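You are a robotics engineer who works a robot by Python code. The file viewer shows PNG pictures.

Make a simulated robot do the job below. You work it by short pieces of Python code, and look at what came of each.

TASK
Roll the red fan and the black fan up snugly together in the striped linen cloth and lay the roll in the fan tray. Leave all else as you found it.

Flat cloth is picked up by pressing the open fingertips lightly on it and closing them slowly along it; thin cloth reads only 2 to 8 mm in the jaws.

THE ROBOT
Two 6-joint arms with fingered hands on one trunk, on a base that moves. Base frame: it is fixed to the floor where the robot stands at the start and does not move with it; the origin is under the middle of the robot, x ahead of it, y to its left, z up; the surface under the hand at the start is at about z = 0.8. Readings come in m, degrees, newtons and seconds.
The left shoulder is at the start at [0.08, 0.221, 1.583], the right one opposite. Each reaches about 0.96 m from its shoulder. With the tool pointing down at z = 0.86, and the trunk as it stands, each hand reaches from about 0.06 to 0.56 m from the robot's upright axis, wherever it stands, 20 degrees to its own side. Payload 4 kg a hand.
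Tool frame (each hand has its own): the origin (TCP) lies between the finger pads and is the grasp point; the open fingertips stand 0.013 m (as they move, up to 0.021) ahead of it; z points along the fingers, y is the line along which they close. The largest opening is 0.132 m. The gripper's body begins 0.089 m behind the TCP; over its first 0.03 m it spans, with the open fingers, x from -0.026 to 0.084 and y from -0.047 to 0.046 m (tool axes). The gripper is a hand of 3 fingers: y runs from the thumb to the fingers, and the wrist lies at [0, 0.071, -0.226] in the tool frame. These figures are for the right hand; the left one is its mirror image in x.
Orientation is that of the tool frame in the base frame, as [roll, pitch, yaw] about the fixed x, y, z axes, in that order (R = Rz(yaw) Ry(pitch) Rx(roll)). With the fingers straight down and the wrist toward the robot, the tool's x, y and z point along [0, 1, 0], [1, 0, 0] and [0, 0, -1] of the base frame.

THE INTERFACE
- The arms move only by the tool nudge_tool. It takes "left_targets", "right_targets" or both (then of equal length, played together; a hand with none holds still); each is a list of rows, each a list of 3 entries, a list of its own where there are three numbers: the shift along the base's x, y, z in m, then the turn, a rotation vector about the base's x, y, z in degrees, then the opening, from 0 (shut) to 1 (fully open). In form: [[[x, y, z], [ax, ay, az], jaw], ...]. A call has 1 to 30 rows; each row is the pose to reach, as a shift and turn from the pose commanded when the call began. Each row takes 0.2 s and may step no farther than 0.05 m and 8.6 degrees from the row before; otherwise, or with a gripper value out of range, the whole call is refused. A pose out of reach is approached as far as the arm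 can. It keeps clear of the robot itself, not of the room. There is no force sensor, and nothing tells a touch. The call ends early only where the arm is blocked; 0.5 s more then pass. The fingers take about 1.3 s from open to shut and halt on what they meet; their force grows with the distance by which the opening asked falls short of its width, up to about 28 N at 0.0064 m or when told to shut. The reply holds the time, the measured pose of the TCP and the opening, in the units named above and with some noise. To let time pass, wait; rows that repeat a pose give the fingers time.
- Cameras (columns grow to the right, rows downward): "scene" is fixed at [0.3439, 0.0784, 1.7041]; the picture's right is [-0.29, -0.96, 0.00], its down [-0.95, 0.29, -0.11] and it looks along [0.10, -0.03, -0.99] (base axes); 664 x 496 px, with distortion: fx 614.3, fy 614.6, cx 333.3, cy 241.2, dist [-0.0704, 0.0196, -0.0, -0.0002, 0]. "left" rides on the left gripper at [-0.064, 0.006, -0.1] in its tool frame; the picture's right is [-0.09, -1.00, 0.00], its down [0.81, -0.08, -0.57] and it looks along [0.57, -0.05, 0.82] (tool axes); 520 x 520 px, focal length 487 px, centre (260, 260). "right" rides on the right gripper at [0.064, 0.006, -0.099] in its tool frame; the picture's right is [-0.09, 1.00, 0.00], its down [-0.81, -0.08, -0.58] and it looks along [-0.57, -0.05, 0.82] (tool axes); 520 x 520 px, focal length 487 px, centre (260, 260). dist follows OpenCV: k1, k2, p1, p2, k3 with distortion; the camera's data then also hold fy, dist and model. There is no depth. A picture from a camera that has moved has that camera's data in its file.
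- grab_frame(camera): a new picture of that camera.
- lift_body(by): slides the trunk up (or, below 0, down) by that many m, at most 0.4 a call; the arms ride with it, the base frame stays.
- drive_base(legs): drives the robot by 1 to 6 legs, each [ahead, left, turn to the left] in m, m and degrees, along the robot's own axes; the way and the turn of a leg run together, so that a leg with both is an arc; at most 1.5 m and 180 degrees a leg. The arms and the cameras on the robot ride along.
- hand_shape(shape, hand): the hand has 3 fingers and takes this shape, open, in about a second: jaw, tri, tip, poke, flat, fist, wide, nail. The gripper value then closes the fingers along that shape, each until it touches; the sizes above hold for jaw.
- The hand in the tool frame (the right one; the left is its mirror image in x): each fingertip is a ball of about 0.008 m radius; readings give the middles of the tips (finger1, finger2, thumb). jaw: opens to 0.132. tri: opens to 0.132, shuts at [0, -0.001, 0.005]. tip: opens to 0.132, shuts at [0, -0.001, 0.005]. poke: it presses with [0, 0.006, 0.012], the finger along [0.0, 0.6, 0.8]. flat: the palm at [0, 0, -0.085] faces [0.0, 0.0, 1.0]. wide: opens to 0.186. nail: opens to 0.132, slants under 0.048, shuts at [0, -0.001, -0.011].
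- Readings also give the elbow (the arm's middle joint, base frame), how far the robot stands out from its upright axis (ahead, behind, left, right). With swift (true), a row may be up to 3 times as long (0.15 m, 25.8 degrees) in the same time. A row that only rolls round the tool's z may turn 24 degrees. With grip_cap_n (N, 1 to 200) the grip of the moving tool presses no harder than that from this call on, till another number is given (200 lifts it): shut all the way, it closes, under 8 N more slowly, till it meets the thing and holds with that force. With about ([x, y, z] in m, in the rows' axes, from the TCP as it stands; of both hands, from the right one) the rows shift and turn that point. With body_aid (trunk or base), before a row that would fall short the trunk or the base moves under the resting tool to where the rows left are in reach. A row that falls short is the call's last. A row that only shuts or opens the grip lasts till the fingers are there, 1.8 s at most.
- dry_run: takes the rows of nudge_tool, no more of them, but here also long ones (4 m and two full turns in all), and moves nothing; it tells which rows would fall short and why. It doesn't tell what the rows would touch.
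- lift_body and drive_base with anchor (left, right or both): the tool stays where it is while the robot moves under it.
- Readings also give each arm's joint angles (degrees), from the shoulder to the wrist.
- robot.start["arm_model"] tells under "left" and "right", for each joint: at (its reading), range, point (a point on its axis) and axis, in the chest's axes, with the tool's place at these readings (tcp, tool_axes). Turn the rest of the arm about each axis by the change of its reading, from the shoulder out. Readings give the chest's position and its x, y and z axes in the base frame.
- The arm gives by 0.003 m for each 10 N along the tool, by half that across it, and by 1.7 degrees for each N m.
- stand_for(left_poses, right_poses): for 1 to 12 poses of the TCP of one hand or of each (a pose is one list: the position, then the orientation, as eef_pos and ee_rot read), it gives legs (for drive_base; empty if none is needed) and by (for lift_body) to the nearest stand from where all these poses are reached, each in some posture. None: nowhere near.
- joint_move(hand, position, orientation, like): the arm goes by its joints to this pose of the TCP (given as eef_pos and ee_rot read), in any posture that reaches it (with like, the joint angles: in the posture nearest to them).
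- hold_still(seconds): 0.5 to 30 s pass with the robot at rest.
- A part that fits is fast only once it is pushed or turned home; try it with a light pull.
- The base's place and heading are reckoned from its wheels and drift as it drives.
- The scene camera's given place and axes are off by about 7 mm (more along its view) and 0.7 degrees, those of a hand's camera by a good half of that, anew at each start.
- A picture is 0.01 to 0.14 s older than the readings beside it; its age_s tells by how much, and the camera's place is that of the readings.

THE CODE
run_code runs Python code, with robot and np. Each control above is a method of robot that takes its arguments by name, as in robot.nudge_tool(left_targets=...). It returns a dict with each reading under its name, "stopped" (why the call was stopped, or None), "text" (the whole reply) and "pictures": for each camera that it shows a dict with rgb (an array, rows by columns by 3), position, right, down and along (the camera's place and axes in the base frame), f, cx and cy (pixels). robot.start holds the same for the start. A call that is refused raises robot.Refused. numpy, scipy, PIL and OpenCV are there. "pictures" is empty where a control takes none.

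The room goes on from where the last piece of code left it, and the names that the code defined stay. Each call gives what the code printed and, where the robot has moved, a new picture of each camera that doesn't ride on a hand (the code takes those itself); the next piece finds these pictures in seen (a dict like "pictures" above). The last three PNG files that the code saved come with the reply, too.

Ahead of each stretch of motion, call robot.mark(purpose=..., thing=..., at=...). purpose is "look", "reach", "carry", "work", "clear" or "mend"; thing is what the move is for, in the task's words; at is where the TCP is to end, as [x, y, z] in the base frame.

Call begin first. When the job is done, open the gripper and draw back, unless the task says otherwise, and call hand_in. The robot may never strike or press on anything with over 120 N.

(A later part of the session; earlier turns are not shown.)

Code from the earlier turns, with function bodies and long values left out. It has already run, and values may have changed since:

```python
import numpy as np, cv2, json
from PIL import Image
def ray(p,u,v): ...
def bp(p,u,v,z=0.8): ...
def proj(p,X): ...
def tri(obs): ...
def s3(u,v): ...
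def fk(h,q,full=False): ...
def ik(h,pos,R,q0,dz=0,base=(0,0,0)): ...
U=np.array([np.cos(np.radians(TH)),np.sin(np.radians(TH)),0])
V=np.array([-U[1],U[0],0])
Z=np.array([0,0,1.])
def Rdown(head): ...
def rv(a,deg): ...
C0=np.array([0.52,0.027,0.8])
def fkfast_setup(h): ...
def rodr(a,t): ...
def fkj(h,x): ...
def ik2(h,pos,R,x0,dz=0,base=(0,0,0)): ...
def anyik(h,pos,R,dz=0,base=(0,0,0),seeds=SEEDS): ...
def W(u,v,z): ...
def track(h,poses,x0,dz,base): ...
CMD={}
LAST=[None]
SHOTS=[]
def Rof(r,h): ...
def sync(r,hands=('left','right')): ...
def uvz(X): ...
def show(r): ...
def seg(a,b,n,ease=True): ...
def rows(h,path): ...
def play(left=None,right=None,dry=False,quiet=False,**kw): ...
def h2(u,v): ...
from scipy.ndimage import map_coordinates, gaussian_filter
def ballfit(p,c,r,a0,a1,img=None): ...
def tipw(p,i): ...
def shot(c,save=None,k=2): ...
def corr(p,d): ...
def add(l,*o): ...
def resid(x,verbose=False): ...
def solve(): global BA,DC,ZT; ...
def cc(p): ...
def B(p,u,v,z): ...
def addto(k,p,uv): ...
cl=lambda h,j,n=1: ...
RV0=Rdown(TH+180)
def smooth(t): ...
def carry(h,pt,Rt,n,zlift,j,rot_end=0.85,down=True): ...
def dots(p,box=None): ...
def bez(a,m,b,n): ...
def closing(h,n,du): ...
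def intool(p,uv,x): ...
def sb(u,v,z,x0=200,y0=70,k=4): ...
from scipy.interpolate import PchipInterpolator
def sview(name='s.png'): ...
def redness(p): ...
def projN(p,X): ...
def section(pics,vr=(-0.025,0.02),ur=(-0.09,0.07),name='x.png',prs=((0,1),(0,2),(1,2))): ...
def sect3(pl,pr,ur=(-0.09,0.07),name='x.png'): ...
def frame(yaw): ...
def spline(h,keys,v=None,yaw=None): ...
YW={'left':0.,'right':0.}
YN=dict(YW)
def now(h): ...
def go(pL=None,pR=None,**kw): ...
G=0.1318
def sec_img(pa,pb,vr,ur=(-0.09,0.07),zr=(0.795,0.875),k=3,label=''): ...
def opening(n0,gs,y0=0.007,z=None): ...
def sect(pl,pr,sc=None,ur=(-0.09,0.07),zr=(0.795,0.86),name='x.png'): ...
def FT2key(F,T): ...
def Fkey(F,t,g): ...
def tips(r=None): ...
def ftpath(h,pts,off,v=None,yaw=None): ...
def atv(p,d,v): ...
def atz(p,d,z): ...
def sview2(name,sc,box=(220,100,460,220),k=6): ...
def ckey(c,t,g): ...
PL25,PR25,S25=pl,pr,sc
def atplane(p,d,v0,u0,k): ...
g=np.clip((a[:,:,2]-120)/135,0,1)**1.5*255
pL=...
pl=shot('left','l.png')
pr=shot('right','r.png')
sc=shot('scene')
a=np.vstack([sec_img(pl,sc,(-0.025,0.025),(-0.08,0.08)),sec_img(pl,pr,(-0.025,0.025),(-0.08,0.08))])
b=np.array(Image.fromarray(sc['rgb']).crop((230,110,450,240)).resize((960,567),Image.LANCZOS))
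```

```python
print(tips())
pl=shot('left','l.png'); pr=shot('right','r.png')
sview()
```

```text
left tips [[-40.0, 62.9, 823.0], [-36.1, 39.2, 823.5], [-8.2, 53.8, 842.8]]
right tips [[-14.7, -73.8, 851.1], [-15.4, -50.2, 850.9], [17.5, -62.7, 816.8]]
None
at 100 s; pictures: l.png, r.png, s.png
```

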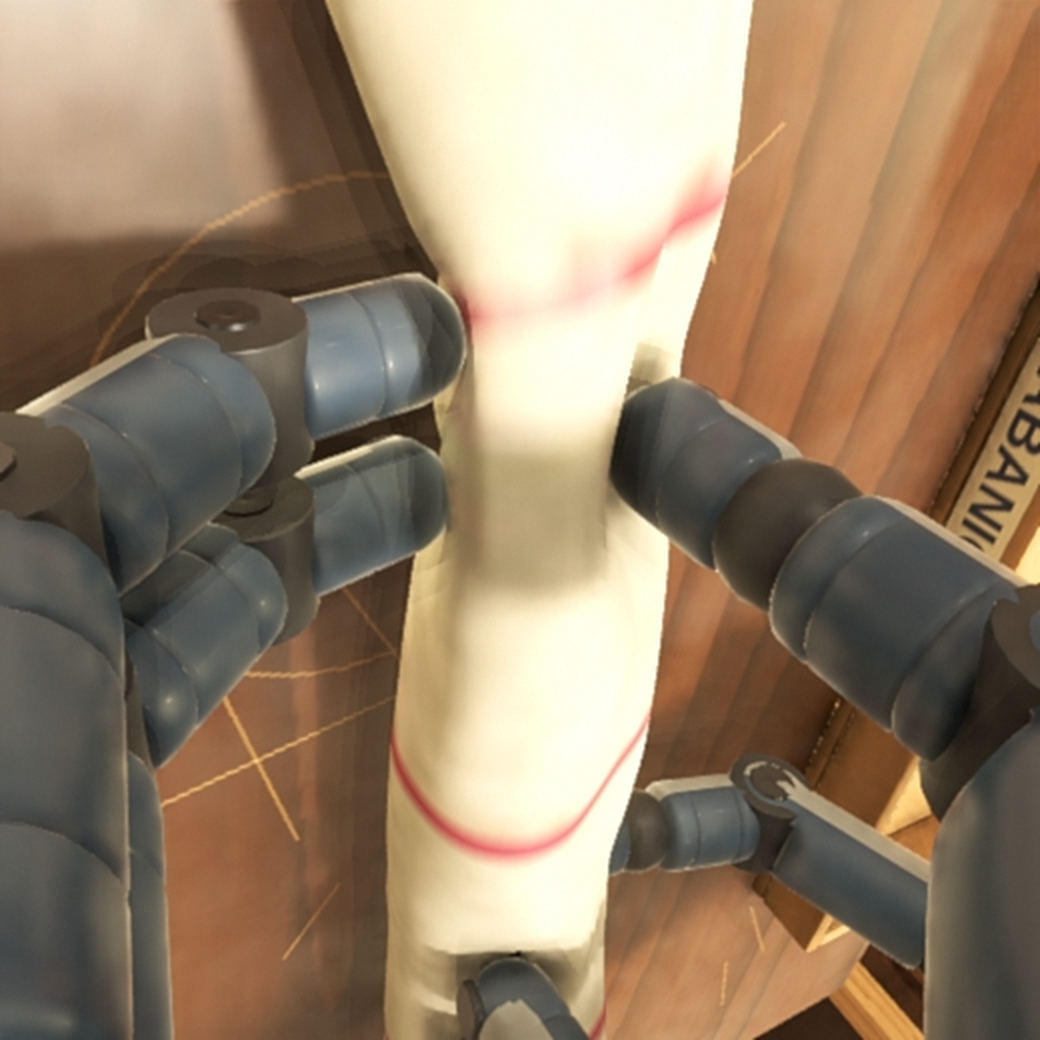

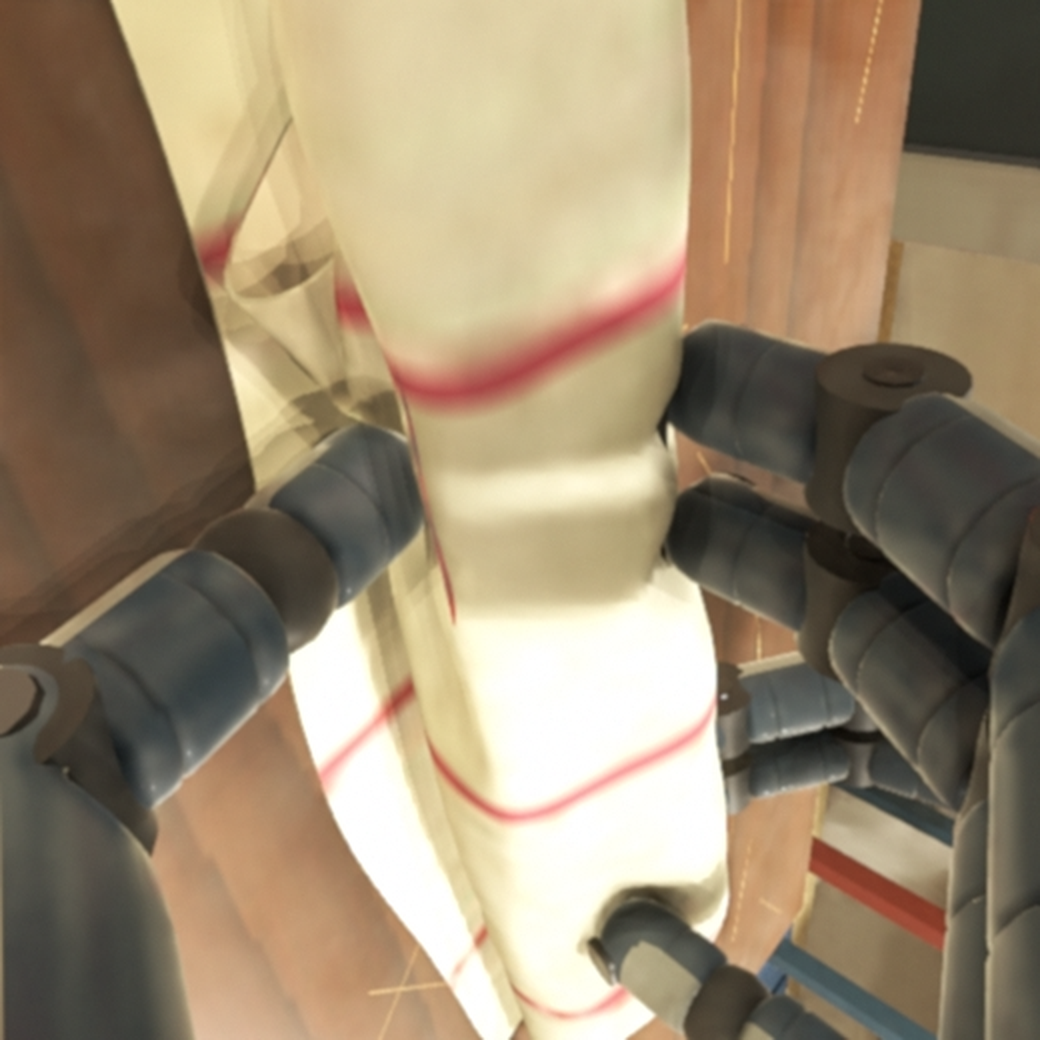

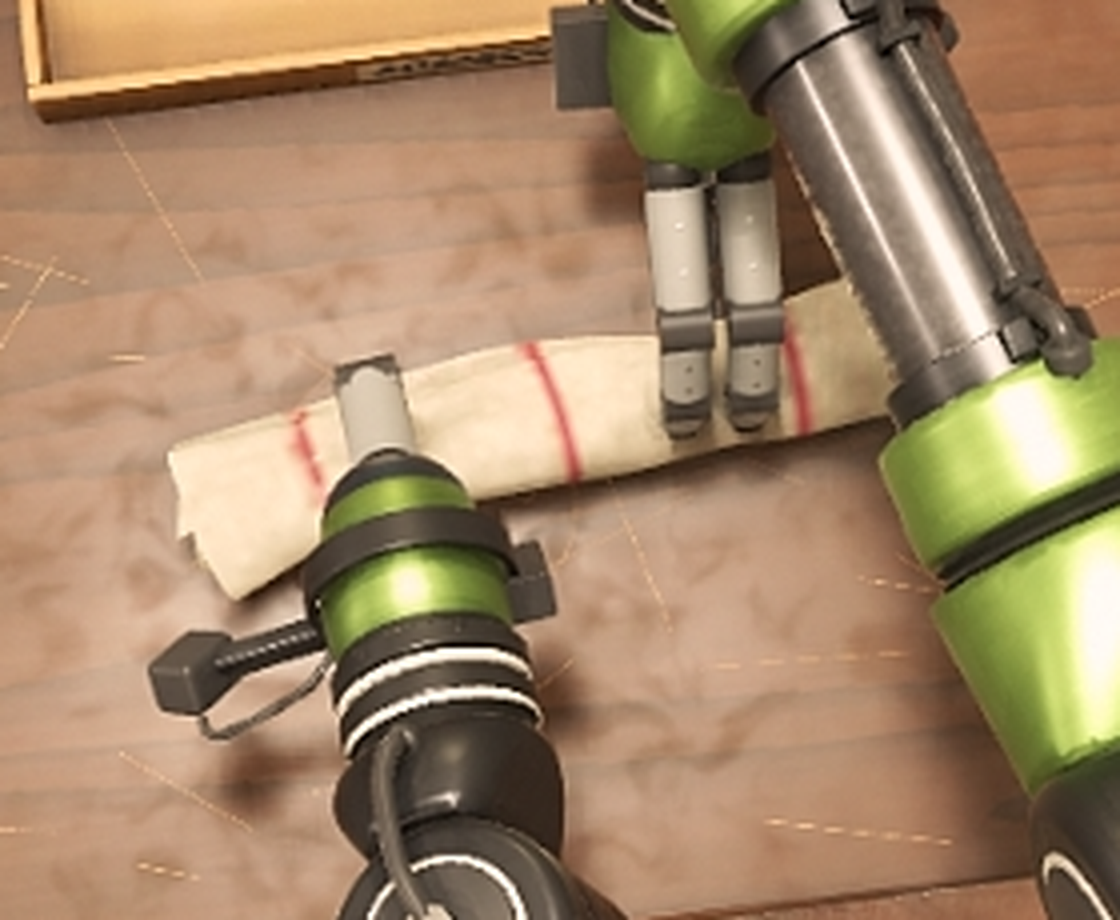

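```python
p=ftpath('right',[(3,(-22,866),(19,816)),(6,(-10,872),(45,817)),(9,(0,874),(66,824))],0)
for x in p: print(np.round(uvz(x[0])*1000,1), round(x[2]*G*1000,1))
print(now('right'))
```

```text
[  2.5 -62.  840.4] 34.8
[  1.9 -62.  842.5] 41.7
[  1.8 -62.  844.2] 47.7
[  5.4 -62.  845.6] 52.9
[ 13.2 -62.  846.8] 57.5
[ 20.5 -62.  848.1] 60.8
[ 25.8 -62.  849.6] 63.1
[ 30.8 -62.  851.2] 64.9
[ 35.4 -62.  852.9] 65.8
(0, np.float64(0.004000000000000062), np.float64(0.838), np.float64(48.00000000000001), np.float64(0.20485584218512898))
at 100 s; pictures: none, as the robot has not moved
```

```python
robot.mark(purpose='clear',thing='roll of striped linen cloth',at=[float(x) for x in p[-1][0]])
r=go(None,p)
tips()
pl=shot('left','l.png'); pr=shot('right','r.png')
sect(pl,pr,ur=(-0.07,0.09))
```

```text
t 102.4 stopped None chest [0.0414, 0.112, 1.4031]
  left uvz [-0.0235  0.0509  0.8337] err mm [-0.2 -1.1 -0.3] rot [-0.   0.2 -0. ] gap 0.0134 q [-41.6, -15.2, 0.0, 105.5, -63.4, -50.8, -107.7]
  right uvz [ 0.0362 -0.061   0.8524] err mm [ 0.7  1.  -0.5] rot [0.2 0.1 0.3] gap 0.0649 q [-16.7, 27.1, 0.0, 67.3, -0.4, -92.3, -162.4]
left tips [[-34.4, 61.6, 822.0], [-32.2, 37.7, 822.2], [-11.1, 51.8, 837.4]]
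right tips [[1.5, -72.2, 873.7], [2.8, -47.8, 873.5], [67.2, -60.6, 822.9]]
at 103 s; pictures: scene, l.png, r.png, x.png
```

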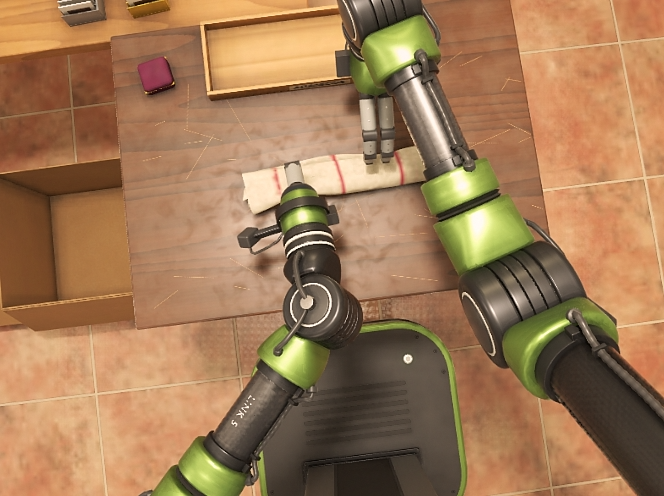

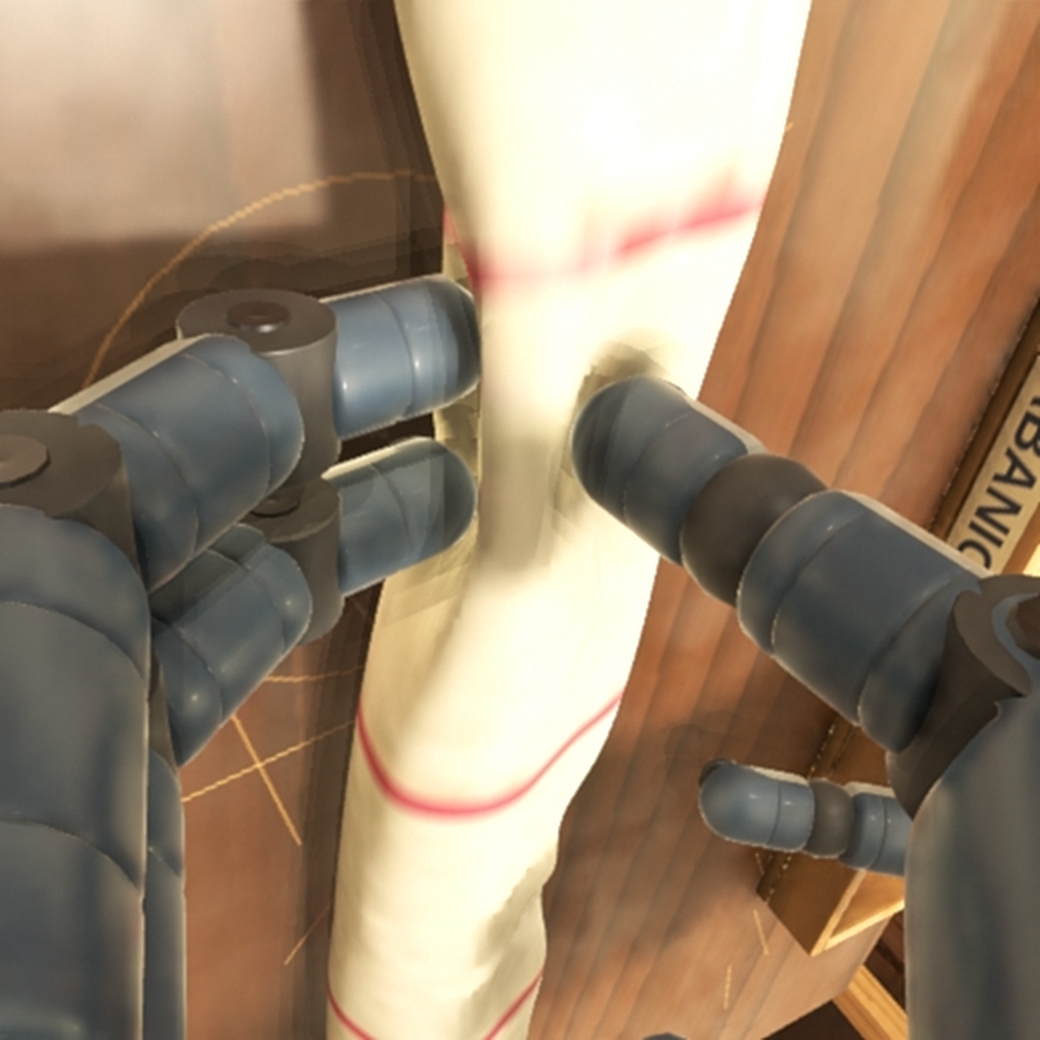

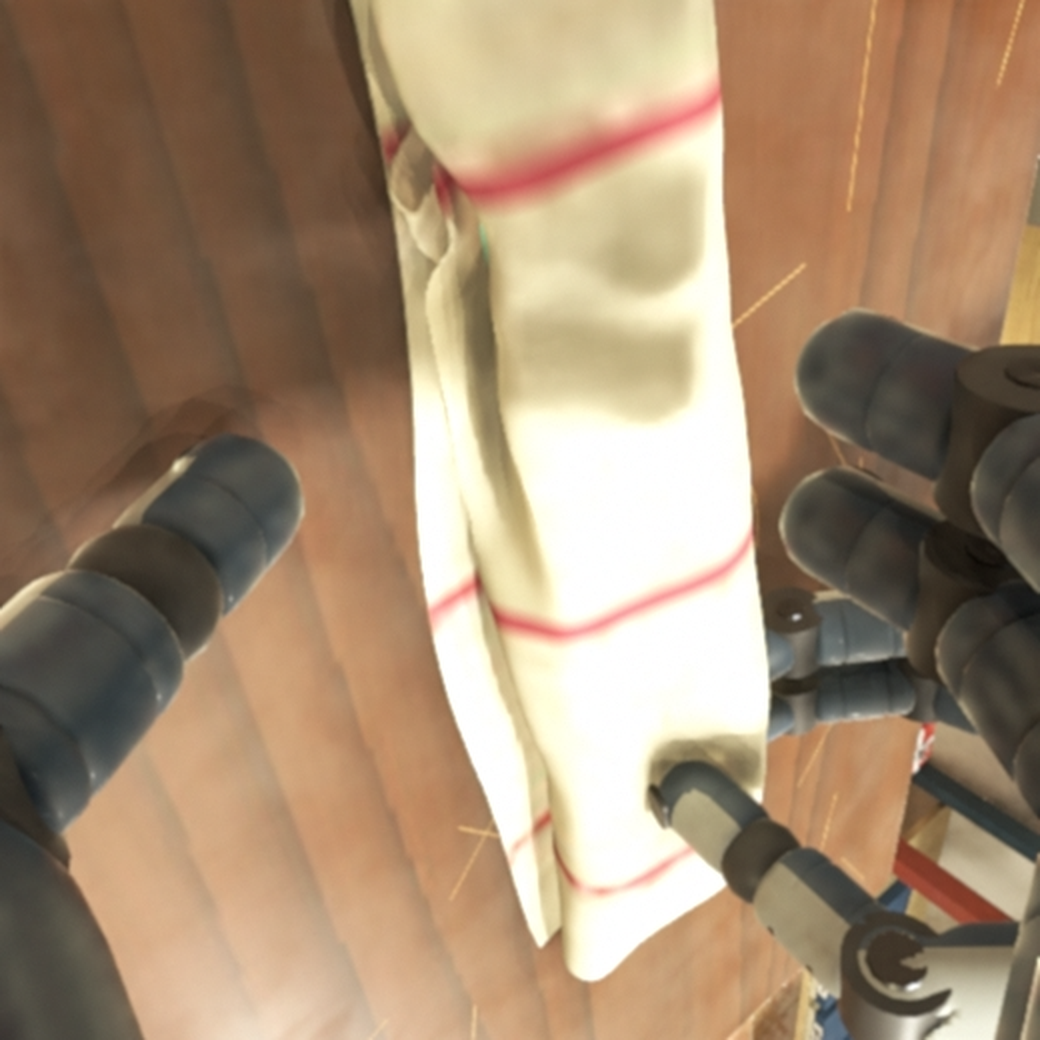

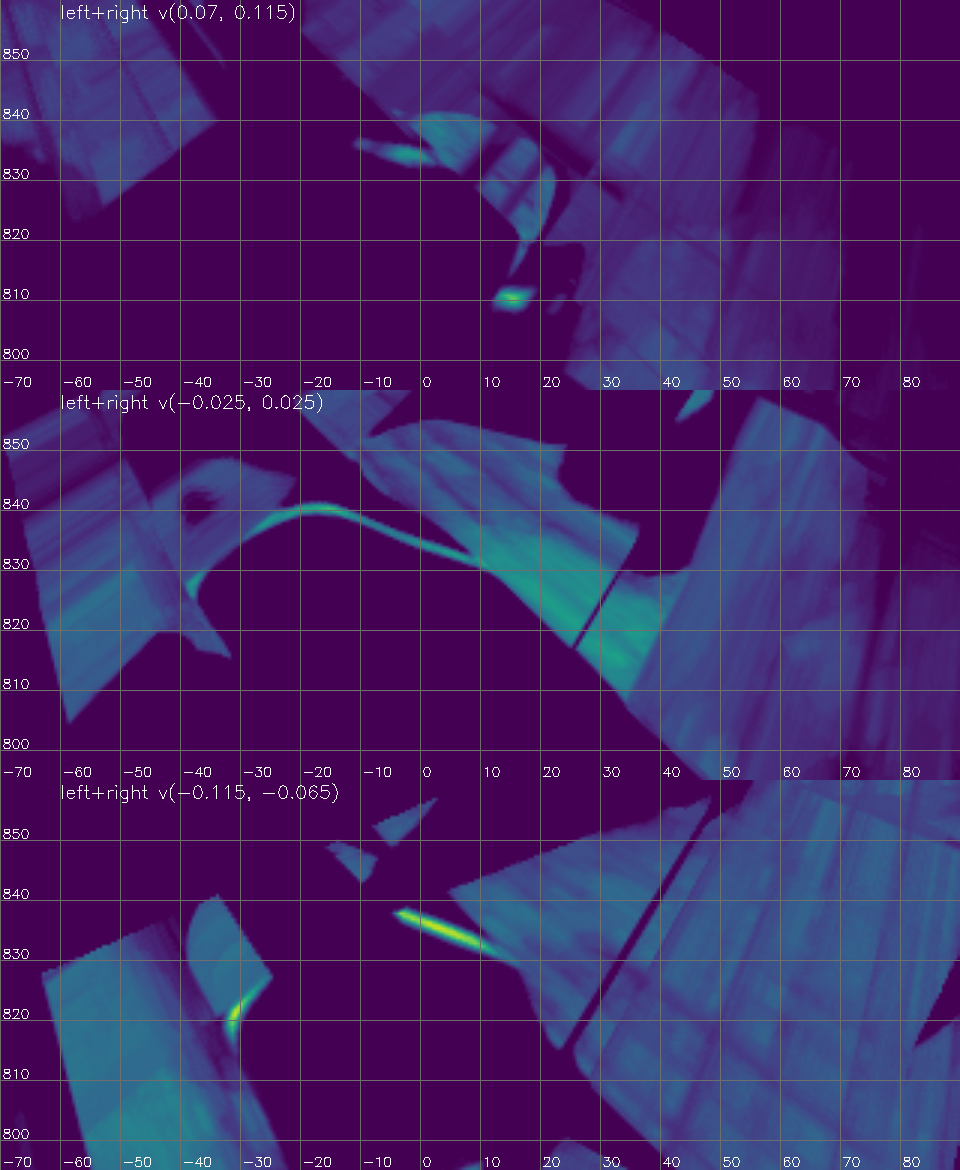

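```python
print('cmd left gap',CMD['left'][2]*G, now('left'))
print(LAST[0]['text'][:2500])
sc=sview()
```

```text
cmd left gap 0.016 (0, np.float64(-0.023299999999999974), np.float64(0.8339837168574085), np.float64(-29.999999999999996), np.float64(0.12139605462822459))
time: 102.4
left_eef_pos: [0.5059, 0.0813, 0.8337]
left_ee_rot: [-150.2, 0.0, -94.2]
left_finger_gap: 0.0134
left_shape: jaw
left_fingertips: [[-0.0117, 0.0142, 0.0053], [0.0123, 0.0144, 0.005], [0.0004, -0.0126, 0.0029]]
left_joint angles: [-41.6, -15.2, 0.0, 105.5, -63.4, -50.8, -107.7]
left_elbow: [0.121, 0.3621, 1.0325]
right_eef_pos: [0.5448, -0.0394, 0.8524]
right_ee_rot: [141.9, 0.2, -100.9]
right_finger_gap: 0.0649
right_shape: jaw
right_fingertips: [[0.0116, 0.0403, 0.0045], [-0.0128, 0.0394, 0.0041], [-0.0006, -0.0426, 0.0041]]
right_joint angles: [-16.7, 27.1, 0.0, 67.3, -0.4, -92.3, -162.4]
right_elbow: [0.2843, -0.0952, 1.0861]
right joints allow a turn about the tool's z of: [80.0, -10.0]
trunk travel left (down, up): [-0.655, 0.185]
robot x, y, heading: [0.0385, 0.1151, -10.4]
stands out: [0.658, 0.29, 0.332, 0.31]
chest position: [0.0414, 0.112, 1.4031]
chest axes: [[0.9846, -0.175, -0.0019], [0.175, 0.9846, -0.0002], [0.0019, -0.0001, 1.0]]
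at 103 s; pictures: s.png
```

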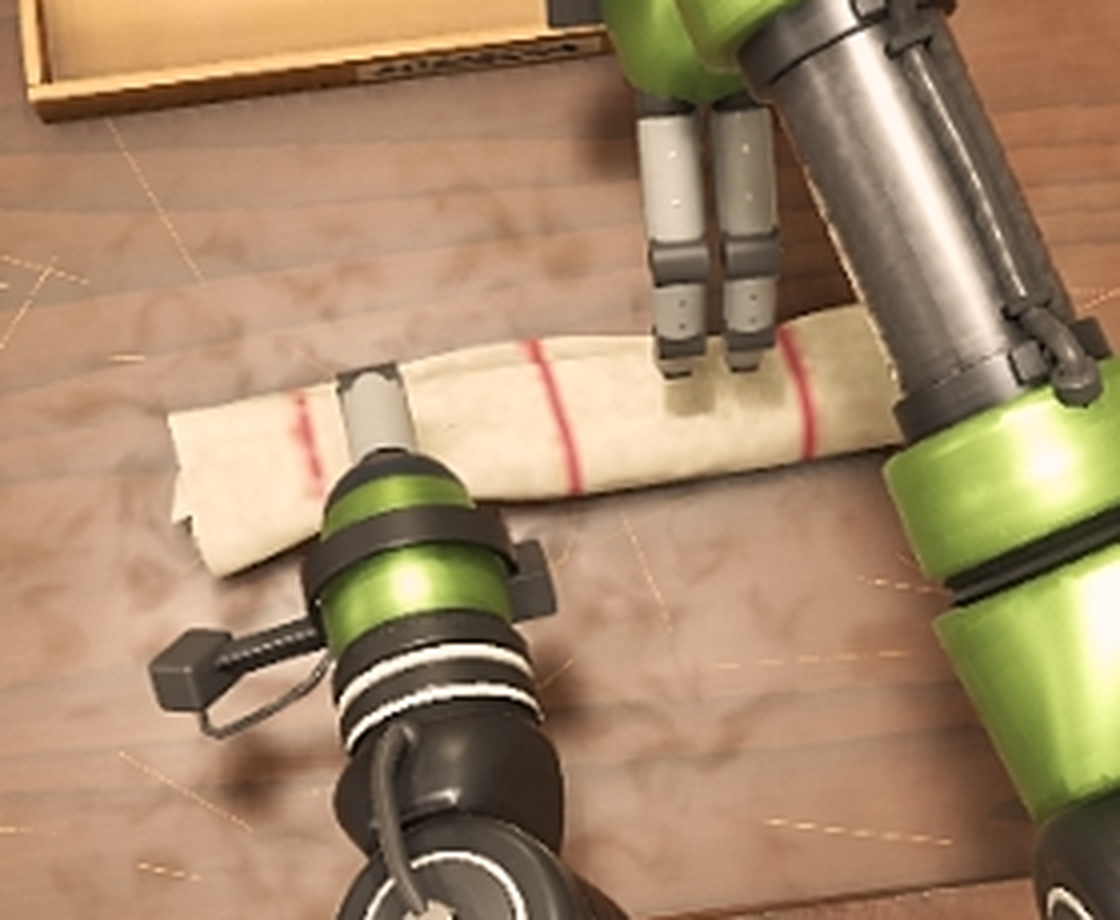

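```python
def pose_path(h,keys):
    # keys: (row,u,v,z,tilt,lean,yaw,gap_mm); lean = turn about U
    K=np.array(keys,float); f=PchipInterpolator(K[:,0],K[:,1:]); n=int(K[-1,0]); out=[]
    for x in f(np.arange(1,n+1)):
        out.append([W(x[0],x[1],x[2]),rv(Z,x[5])@rv(U,x[4])@rv(V,x[3])@RV0,x[6]*1e-3/G])
    YN[h]=K[-1,6]
    return out
n0=now('right')
k0=(0,n0[1],-0.062,n0[2],n0[3],0,YW['right'],n0[4]*G*1000)
for lean in (30,40):
    p=pose_path('right',[k0,(4,0.030,-0.11,0.872,30,10,-1,70),(8,0.01,-0.165,0.862,10,lean-8,-1,75),(11,0.0,-0.175,0.84,0,lean,-1,75)])
    R=p[-1][1]; print('cam',uvz(p[-1][0]+R@np.array([0.064,0.006,-0.099])), 'look',[ (R@np.array([-0.57,-0.05,0.82]))@a for a in (U,V,Z)])
    go(None,p,dry=True)
```

```text
cam [-0.0078 -0.2798  0.8937] look [np.float64(0.06576298097626501), np.float64(0.902624231927086), np.float64(-0.42514083110323975)]
right hand would fall short: row 7, 8, 9, 10, 11 (row 7: joint 6 at its end (1 is at the shoulder); short by 0.016 m and 6.0 degrees; another posture of the arm reaches the last pose; with body_aid the robot looks for a place from which the rows are in reach)
right fingertips at the last pose, as now bent (base frame): [[0.449, -0.145, 0.829], [0.453, -0.124, 0.841], [0.531, -0.151, 0.836]]
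cam [-0.008  -0.2875  0.8747] look [np.float64(0.06681181287693183), np.float64(0.9627117712734038), np.float64(-0.2617675058362347)]
right hand would fall short: row 6, 7, 8, 9, 10, 11 (row 6: joint 6 at its end (1 is at the shoulder); short by 0.007 m and 3.0 degrees; another posture of the arm reaches the last pose; with body_aid the robot looks for a place from which the rows are in reach)
right fingertips at the last pose, as now bent (base frame): [[0.449, -0.143, 0.827], [0.453, -0.125, 0.843], [0.531, -0.15, 0.836]]
at 103 s; pictures: scene
```

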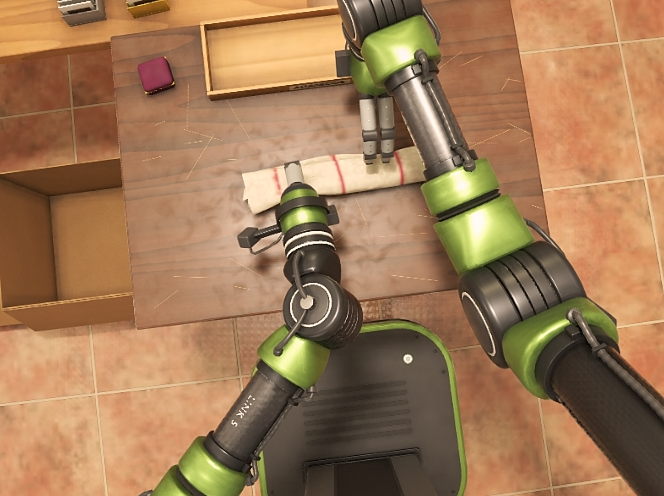

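```python
def dry(pL=None,pR=None):
    a={}
    if pL: a['left_targets']=rows('left',pL)
    if pR: a['right_targets']=rows('right',pR)
    return robot.dry_run(**a)['text'].split('\n')[0][:200]
for lean in (0,15,30):
  for yaw in (-25,-12,0,12,25):
    for tl in (0,):
        p=pose_path('right',[k0,(4,0.030,-0.11,0.872,30,lean*0.3,yaw*0.4,70),(8,0.01,-0.175,0.862,10,lean*0.75,yaw*0.8,75),(11,0.0,-0.19,0.835,tl,lean,yaw,75)])
        print(lean,yaw,tl,dry(None,p))
```

```text
0 -25 0 every row is in reach
0 -12 0 every row is in reach
0 0 0 right hand would fall short: row 9, 10 (row 9: joint 6 at its end (1 is at the shoulder); short by 0.012 m and 4.0 degrees; the last pose is in reach with the trunk moved by 0.05 m; with body_aid the 
0 12 0 right hand would fall short: row 5, 6, 7, 8, 9, 10, 11 (row 5: joint 6 at its end (1 is at the shoulder); short by 0.01 m and 2.0 degrees; another posture of the arm reaches the last pose; with body_a
0 25 0 right hand would fall short: row 4, 5, 6, 7, 8, 9, 10, 11 (row 4: joint 6 at its end (1 is at the shoulder); short by 0.013 m and 4.0 degrees; another posture of the arm reaches the last pose; with bo
15 -25 0 every row is in reach
15 -12 0 every row is in reach
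15 0 0 right hand would fall short: row 7, 8, 9, 10, 11 (row 7: joint 6 at its end (1 is at the shoulder); short by 0.011 m and 3.0 degrees; another posture of the arm reaches the last pose; with body_aid th
15 12 0 right hand would fall short: row 5, 6, 7, 8, 9, 10, 11 (row 5: joint 6 at its end (1 is at the shoulder); short by 0.016 m and 4.0 degrees; another posture of the arm reaches the last pose; with body_
15 25 0 right hand would fall short: row 4, 5, 6, 7, 8, 9, 10, 11 (row 4: joint 6 at its end (1 is at the shoulder); short by 0.016 m and 4.0 degrees; another posture of the arm reaches the last pose; with bo
30 -25 0 every row is in reach
30 -12 0 right hand would fall short: row 11 (row 11: joint 6 at its end (1 is at the shoulder); short by 0.013 m and 4.0 degrees; another posture of the arm reaches the last pose; with body_aid the robot look
30 0 0 right hand would fall short: row 6, 7, 8, 9, 10, 11 (row 6: joint 6 at its end (1 is at the shoulder); short by 0.01 m and 3.0 degrees; another posture of the arm reaches the last pose; with body_aid 
30 12 0 right hand would fall short: row 4, 5, 6, 7, 8, 9, 10, 11 (row 4: joint 6 at its end (1 is at the shoulder); short by 0.004 m and 1.0 degrees; another posture of the arm reaches the last pose; with bo
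30 25 0 right hand would fall short: row 3, 4, 5, 6, 7, 8, 9, 10, 11 (row 3: joint 6 at its end (1 is at the shoulder); short by 0.005 m and 2.0 degrees; another posture of the arm reaches the last pose; with
at 103 s; pictures: scene
```

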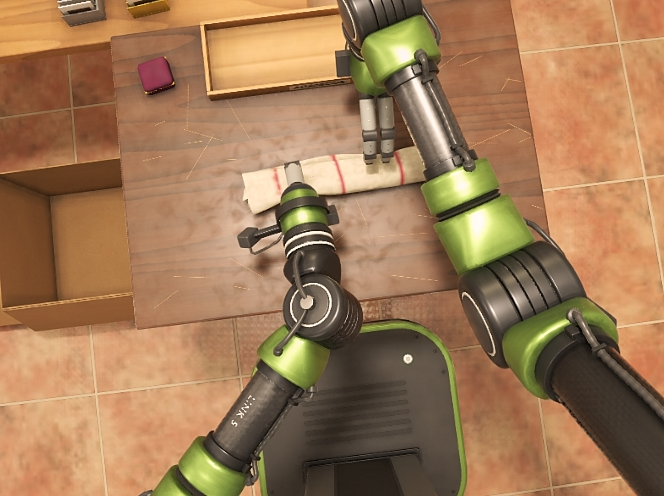

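```python
p=pose_path('right',[k0,(4,0.032,-0.11,0.868,32,9,-8,75),(8,0.018,-0.165,0.862,14,23,-16,85),(11,0.012,-0.178,0.838,6,32,-20,90)])
R=p[-1][1]; print('cam',uvz(p[-1][0]+R@np.array([0.064,0.006,-0.099])), 'look',[ (R@np.array([-0.57,-0.05,0.82]))@a for a in (U,V,Z)])
for x in p:
    g=x[2]*G/2+0.008
    print([np.round(1000*uvz(x[0]+x[1]@np.array(t))).tolist() for t in ([0.012,g,0.005],[-0.012,g,0.005],[0,-g,0.004],[0.084,0,-0.089])])
d=dry(None,p); print(d)
if d.startswith('every'):
    robot.mark(purpose='look',thing='end of the roll in the striped linen cloth',at=[float(x) for x in p[-1][0]])
    r=go(None,p)
    pr2=shot('right','r.png')
```

```text
cam [-0.0204 -0.2798  0.8881] look [np.float64(0.2802636964417953), np.float64(0.8752378430721887), np.float64(-0.3939682455619022)]
[[-2.0, -84.0, 880.0], [-1.0, -60.0, 881.0], [66.0, -74.0, 830.0], [85.0, -162.0, 927.0]]
[[-4.0, -96.0, 884.0], [-2.0, -72.0, 886.0], [67.0, -86.0, 835.0], [80.0, -178.0, 930.0]]
[[-7.0, -107.0, 886.0], [-5.0, -84.0, 889.0], [68.0, -98.0, 839.0], [73.0, -194.0, 931.0]]
[[-11.0, -119.0, 886.0], [-8.0, -96.0, 890.0], [69.0, -111.0, 841.0], [66.0, -210.0, 929.0]]
[[-16.0, -132.0, 883.0], [-12.0, -109.0, 888.0], [69.0, -126.0, 842.0], [54.0, -229.0, 926.0]]
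[[-23.0, -146.0, 877.0], [-18.0, -124.0, 884.0], [68.0, -144.0, 844.0], [39.0, -249.0, 922.0]]
[[-29.0, -158.0, 871.0], [-24.0, -136.0, 879.0], [67.0, -160.0, 846.0], [22.0, -266.0, 916.0]]
[[-34.0, -165.0, 864.0], [-28.0, -143.0, 873.0], [66.0, -172.0, 847.0], [8.0, -278.0, 909.0]]
[[-37.0, -168.0, 856.0], [-31.0, -147.0, 867.0], [65.0, -180.0, 845.0], [-3.0, -285.0, 898.0]]
[[-40.0, -170.0, 845.0], [-33.0, -150.0, 856.0], [64.0, -187.0, 838.0], [-12.0, -290.0, 884.0]]
[[-42.0, -170.0, 832.0], [-35.0, -151.0, 845.0], [63.0, -191.0, 830.0], [-20.0, -292.0, 869.0]]
every row is in reach
t 105.4 stopped None chest [0.0408, 0.1117, 1.4033]
  left uvz [-0.0231  0.0506  0.8335] err mm [ 0.2 -1.4 -0.5] rot [-0.   0.2 -0. ] gap 0.0124 q [-41.5, -15.0, 0.0, 105.3, -63.3, -50.7, -107.8]
  right uvz [ 0.013  -0.1774  0.8357] err mm [ 1.   0.6 -2.3] rot [ 0.2 -0.1 -0. ] gap 0.0889 q [9.5, -6.8, 0.0, 104.2, 23.0, -57.6, -164.6]
at 105 s; pictures: scene, r.png
```

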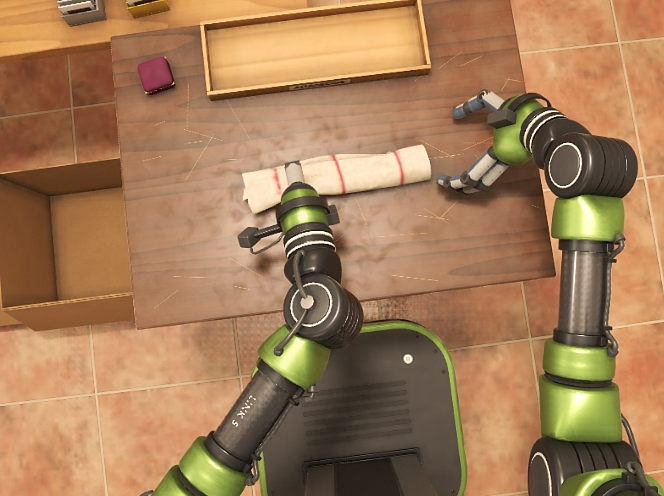

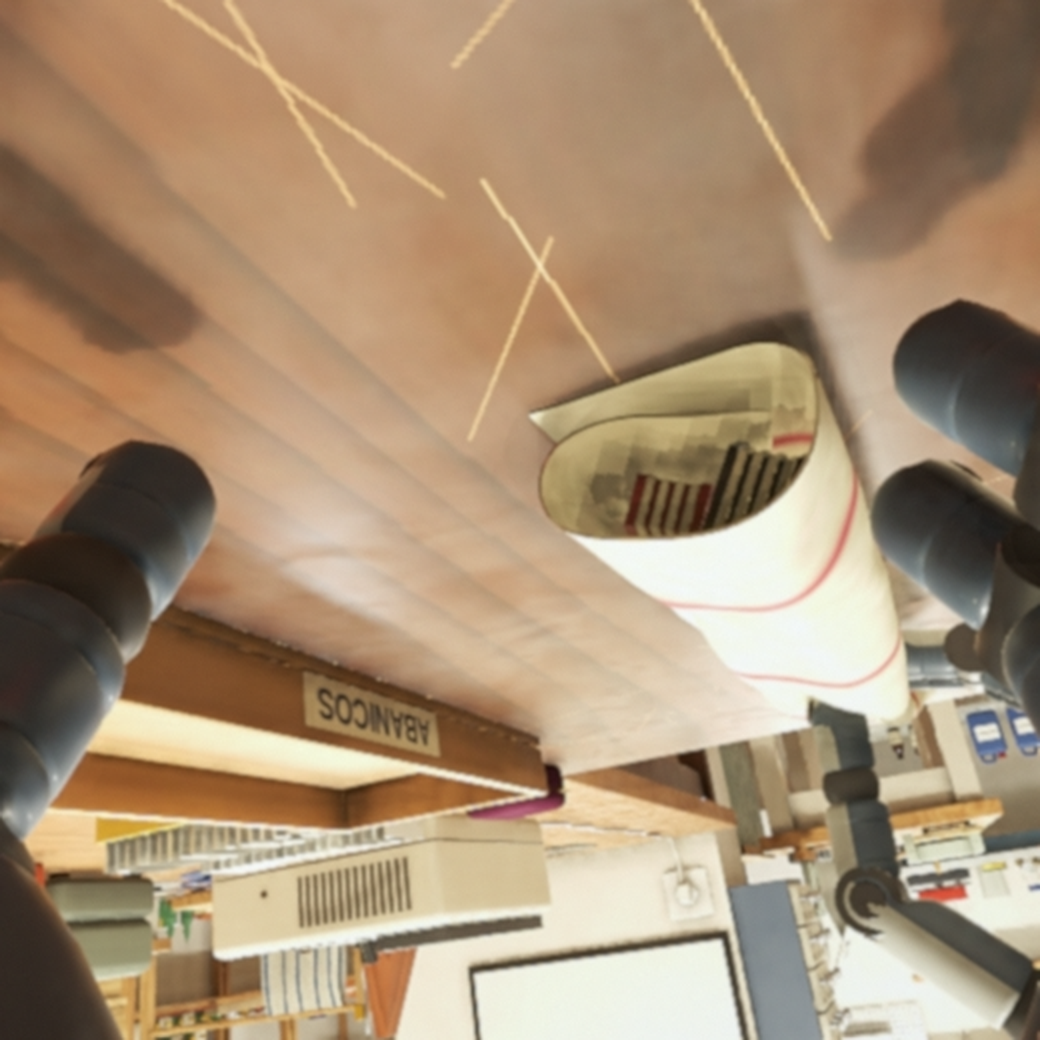

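```python
def endview(p,v,ur=(-0.05,0.06),zr=(0.79,0.865),k=10,name='e.png',gam=1.0):
    us=np.arange(ur[0],ur[1],0.001/k); zs=np.arange(zr[1],zr[0],-0.001/k)
    uu,zz=np.meshgrid(us,zs); X=np.array([C0[0],C0[1],0])+uu[...,None]*U+v*V+zz[...,None]*Z
    x,y=projN(cc(p),X.reshape(-1,3)); im=np.stack([map_coordinates(p['rgb'][...,c].astype(float),[y,x],order=3).reshape(uu.shape) for c in range(3)],-1)
    im=(255*(np.clip(im,0,255)/255)**gam).astype(np.uint8).copy()
    for u in np.arange(np.ceil(ur[0]*100)/100,ur[1],0.01):
        xx=int((u-ur[0])*1000*k); cv2.line(im,(xx,0),(xx,im.shape[0]),(60,60,200),1); cv2.putText(im,f'{u*1000:.0f}',(xx+2,im.shape[0]-4),0,0.5,(0,0,255),1)
    for z in np.arange(0.80,zr[1],0.01):
        yy=int((zr[1]-z)*1000*k); cv2.line(im,(0,yy),(im.shape[1],yy),(60,60,200),1); cv2.putText(im,f'{z*1000:.0f}',(2,yy-2),0,0.5,(0,0,255),1)
    Image.fromarray(im).save(name)
print(atz(pr2,(531,414),0.8025), atz(pr2,(740,346),0.803), atz(pr2,(640,380),0.8025))
Image.fromarray(pr2['rgb']).crop((250,150,460,370)).rotate(180).resize((1050,1100),Image.LANCZOS).save('r.png')
endview(pr2,-0.137)
sc=sview()
```

```text
[  25.3 -135.   802.5] [ -14.  -136.9  803. ] [   4.3 -135.   802.5]
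at 106 s; pictures: r.png, e.png, s.png
```

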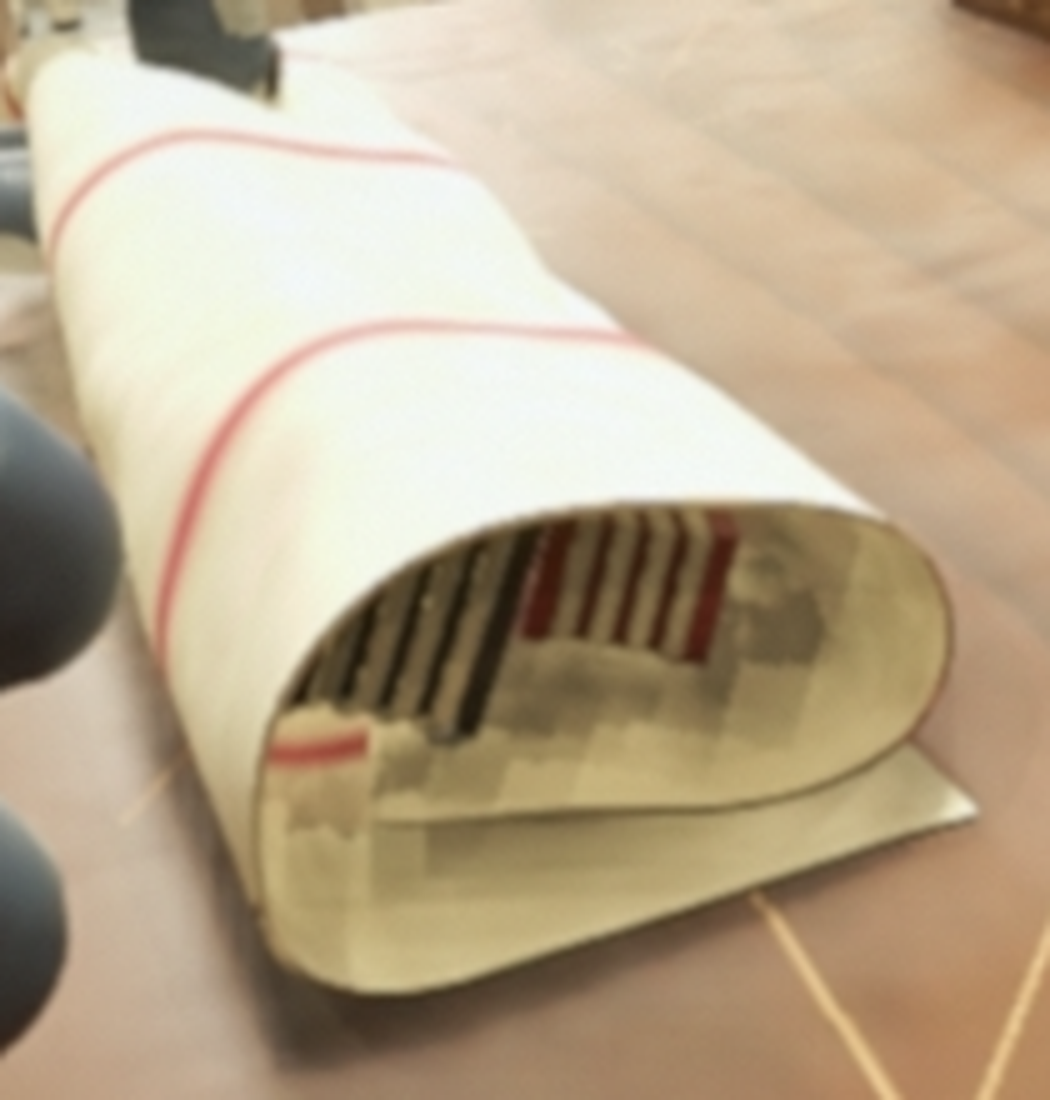

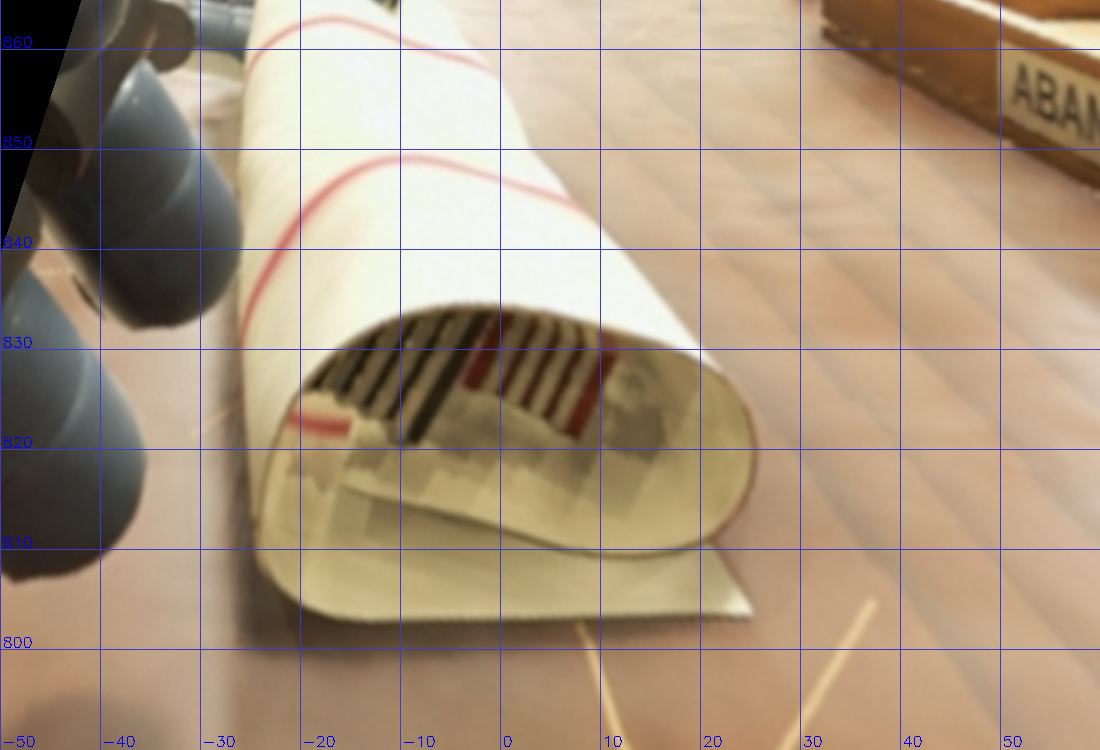

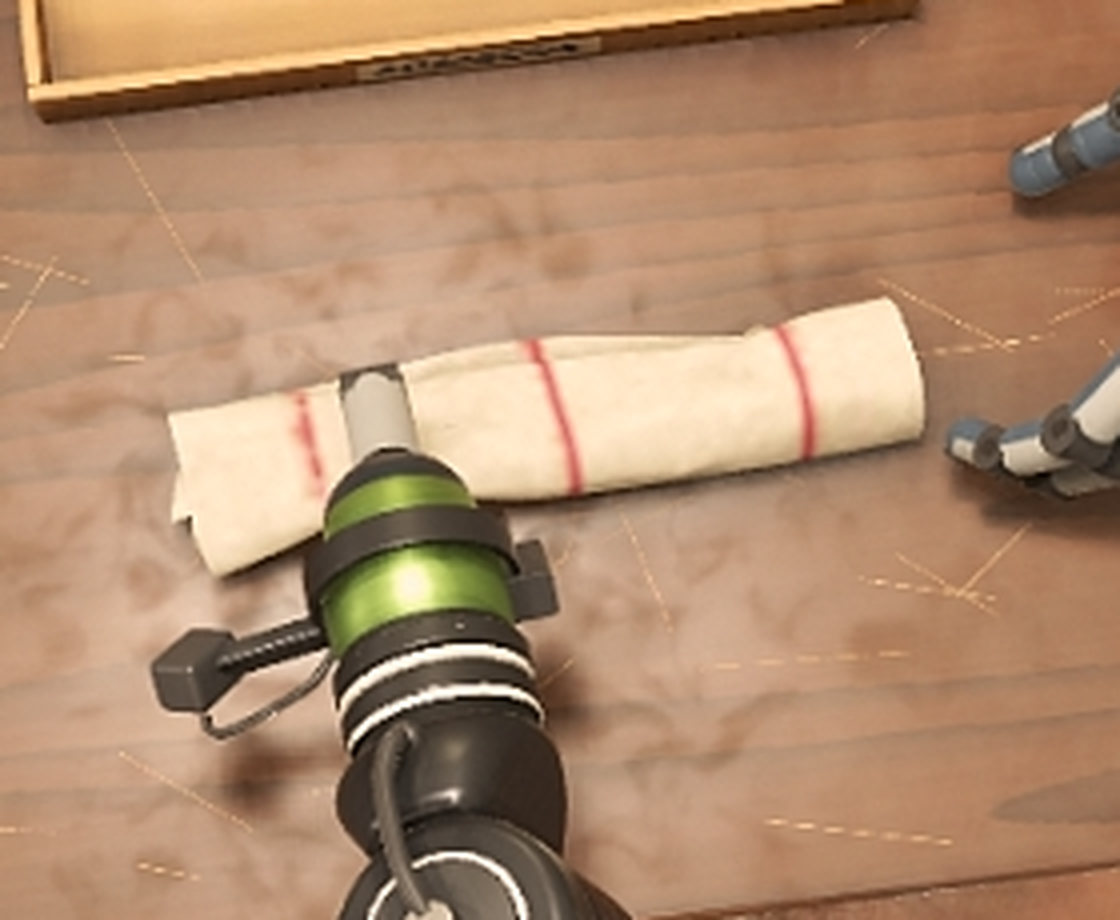

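```python
print(len(SHOTS))
for i,s in enumerate(SHOTS): print(i,s['cam'],s['r'].get('time') if 'r' in s else None,end=' | ')
def sheet(idx,name,cols=4,sz=390):
    rows_=(len(idx)+cols-1)//cols; im=Image.new('RGB',(cols*sz,rows_*sz))
    for j,i in enumerate(idx):
        s=SHOTS[i]; a=Image.fromarray(s['rgb'])
        if s['cam']=='scene': a=a.crop((200,60,480,340))
        a=np.array(a.resize((sz,sz),Image.LANCZOS)); cv2.putText(a,f"{i} {s['cam']} t={s['r'].get('time')}",(5,20),0,0.6,(0,0,255),2)
        im.paste(Image.fromarray(a),((j%cols)*sz,(j//cols)*sz))
    im.save(name)
ri=[i for i,s in enumerate(SHOTS) if s['cam']=='right']; si=[i for i,s in enumerate(SHOTS) if s['cam']=='scene']
sheet(ri[:16],'a.png'); sheet(ri[16:32],'b.png'); sheet(si[:16],'c.png')
```

```text
90
0 left None | 1 right None | 2 left 6.8 | 3 right 6.8 | 4 left 12.0 | 5 right 12.0 | 6 left 17.3 | 7 right 17.3 | 8 right 18.5 | 9 right 19.8 | 10 left 19.8 | 11 left 22.8 | 12 right 22.8 | 13 left 24.2 | 14 right 24.2 | 15 left 25.4 | 16 left 28.2 | 17 right 28.2 | 18 left 29.6 | 19 right 29.6 | 20 left 33.2 | 21 right 33.2 | 22 scene 33.2 | 23 left 40.2 | 24 right 40.2 | 25 scene 40.2 | 26 left 44.5 | 27 right 44.5 | 28 scene 44.5 | 29 left 47.5 | 30 right 47.5 | 31 scene 47.5 | 32 left 49.5 | 33 right 49.5 | 34 left 53.2 | 35 right 53.2 | 36 scene 53.2 | 37 left 55.0 | 38 right 55.0 | 39 scene 55.0 | 40 left 56.8 | 41 right 56.8 | 42 scene 56.8 | 43 left 58.7 | 44 right 58.7 | 45 scene 58.7 | 46 left 62.1 | 47 right 62.1 | 48 scene 62.1 | 49 left 65.7 | 50 right 65.7 | 51 scene 65.7 | 52 left 69.2 | 53 right 69.2 | 54 scene 69.2 | 55 left 71.8 | 56 right 71.8 | 57 scene 71.8 | 58 left 75.3 | 59 right 75.3 | 60 scene 75.3 | 61 left 79.7 | 62 right 79.7 | 63 scene 79.7 | 64 left 84.0 | 65 right 84.0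 | 66 scene 84.0 | 67 left 87.0 | 68 right 87.0 | 69 scene 87.0 | 70 left 88.8 | 71 right 88.8 | 72 scene 88.8 | 73 left 92.8 | 74 right 92.8 | 75 scene 92.8 | 76 left 96.3 | 77 right 96.3 | 78 scene 96.3 | 79 left 98.6 | 80 right 98.6 | 81 scene 98.6 | 82 left 98.6 | 83 right 98.6 | 84 scene 98.6 | 85 left 102.4 | 86 right 102.4 | 87 scene 102.4 | 88 right 105.4 | 89 scene 105.4 |
at 106 s; pictures: a.png, b.png, c.png
```

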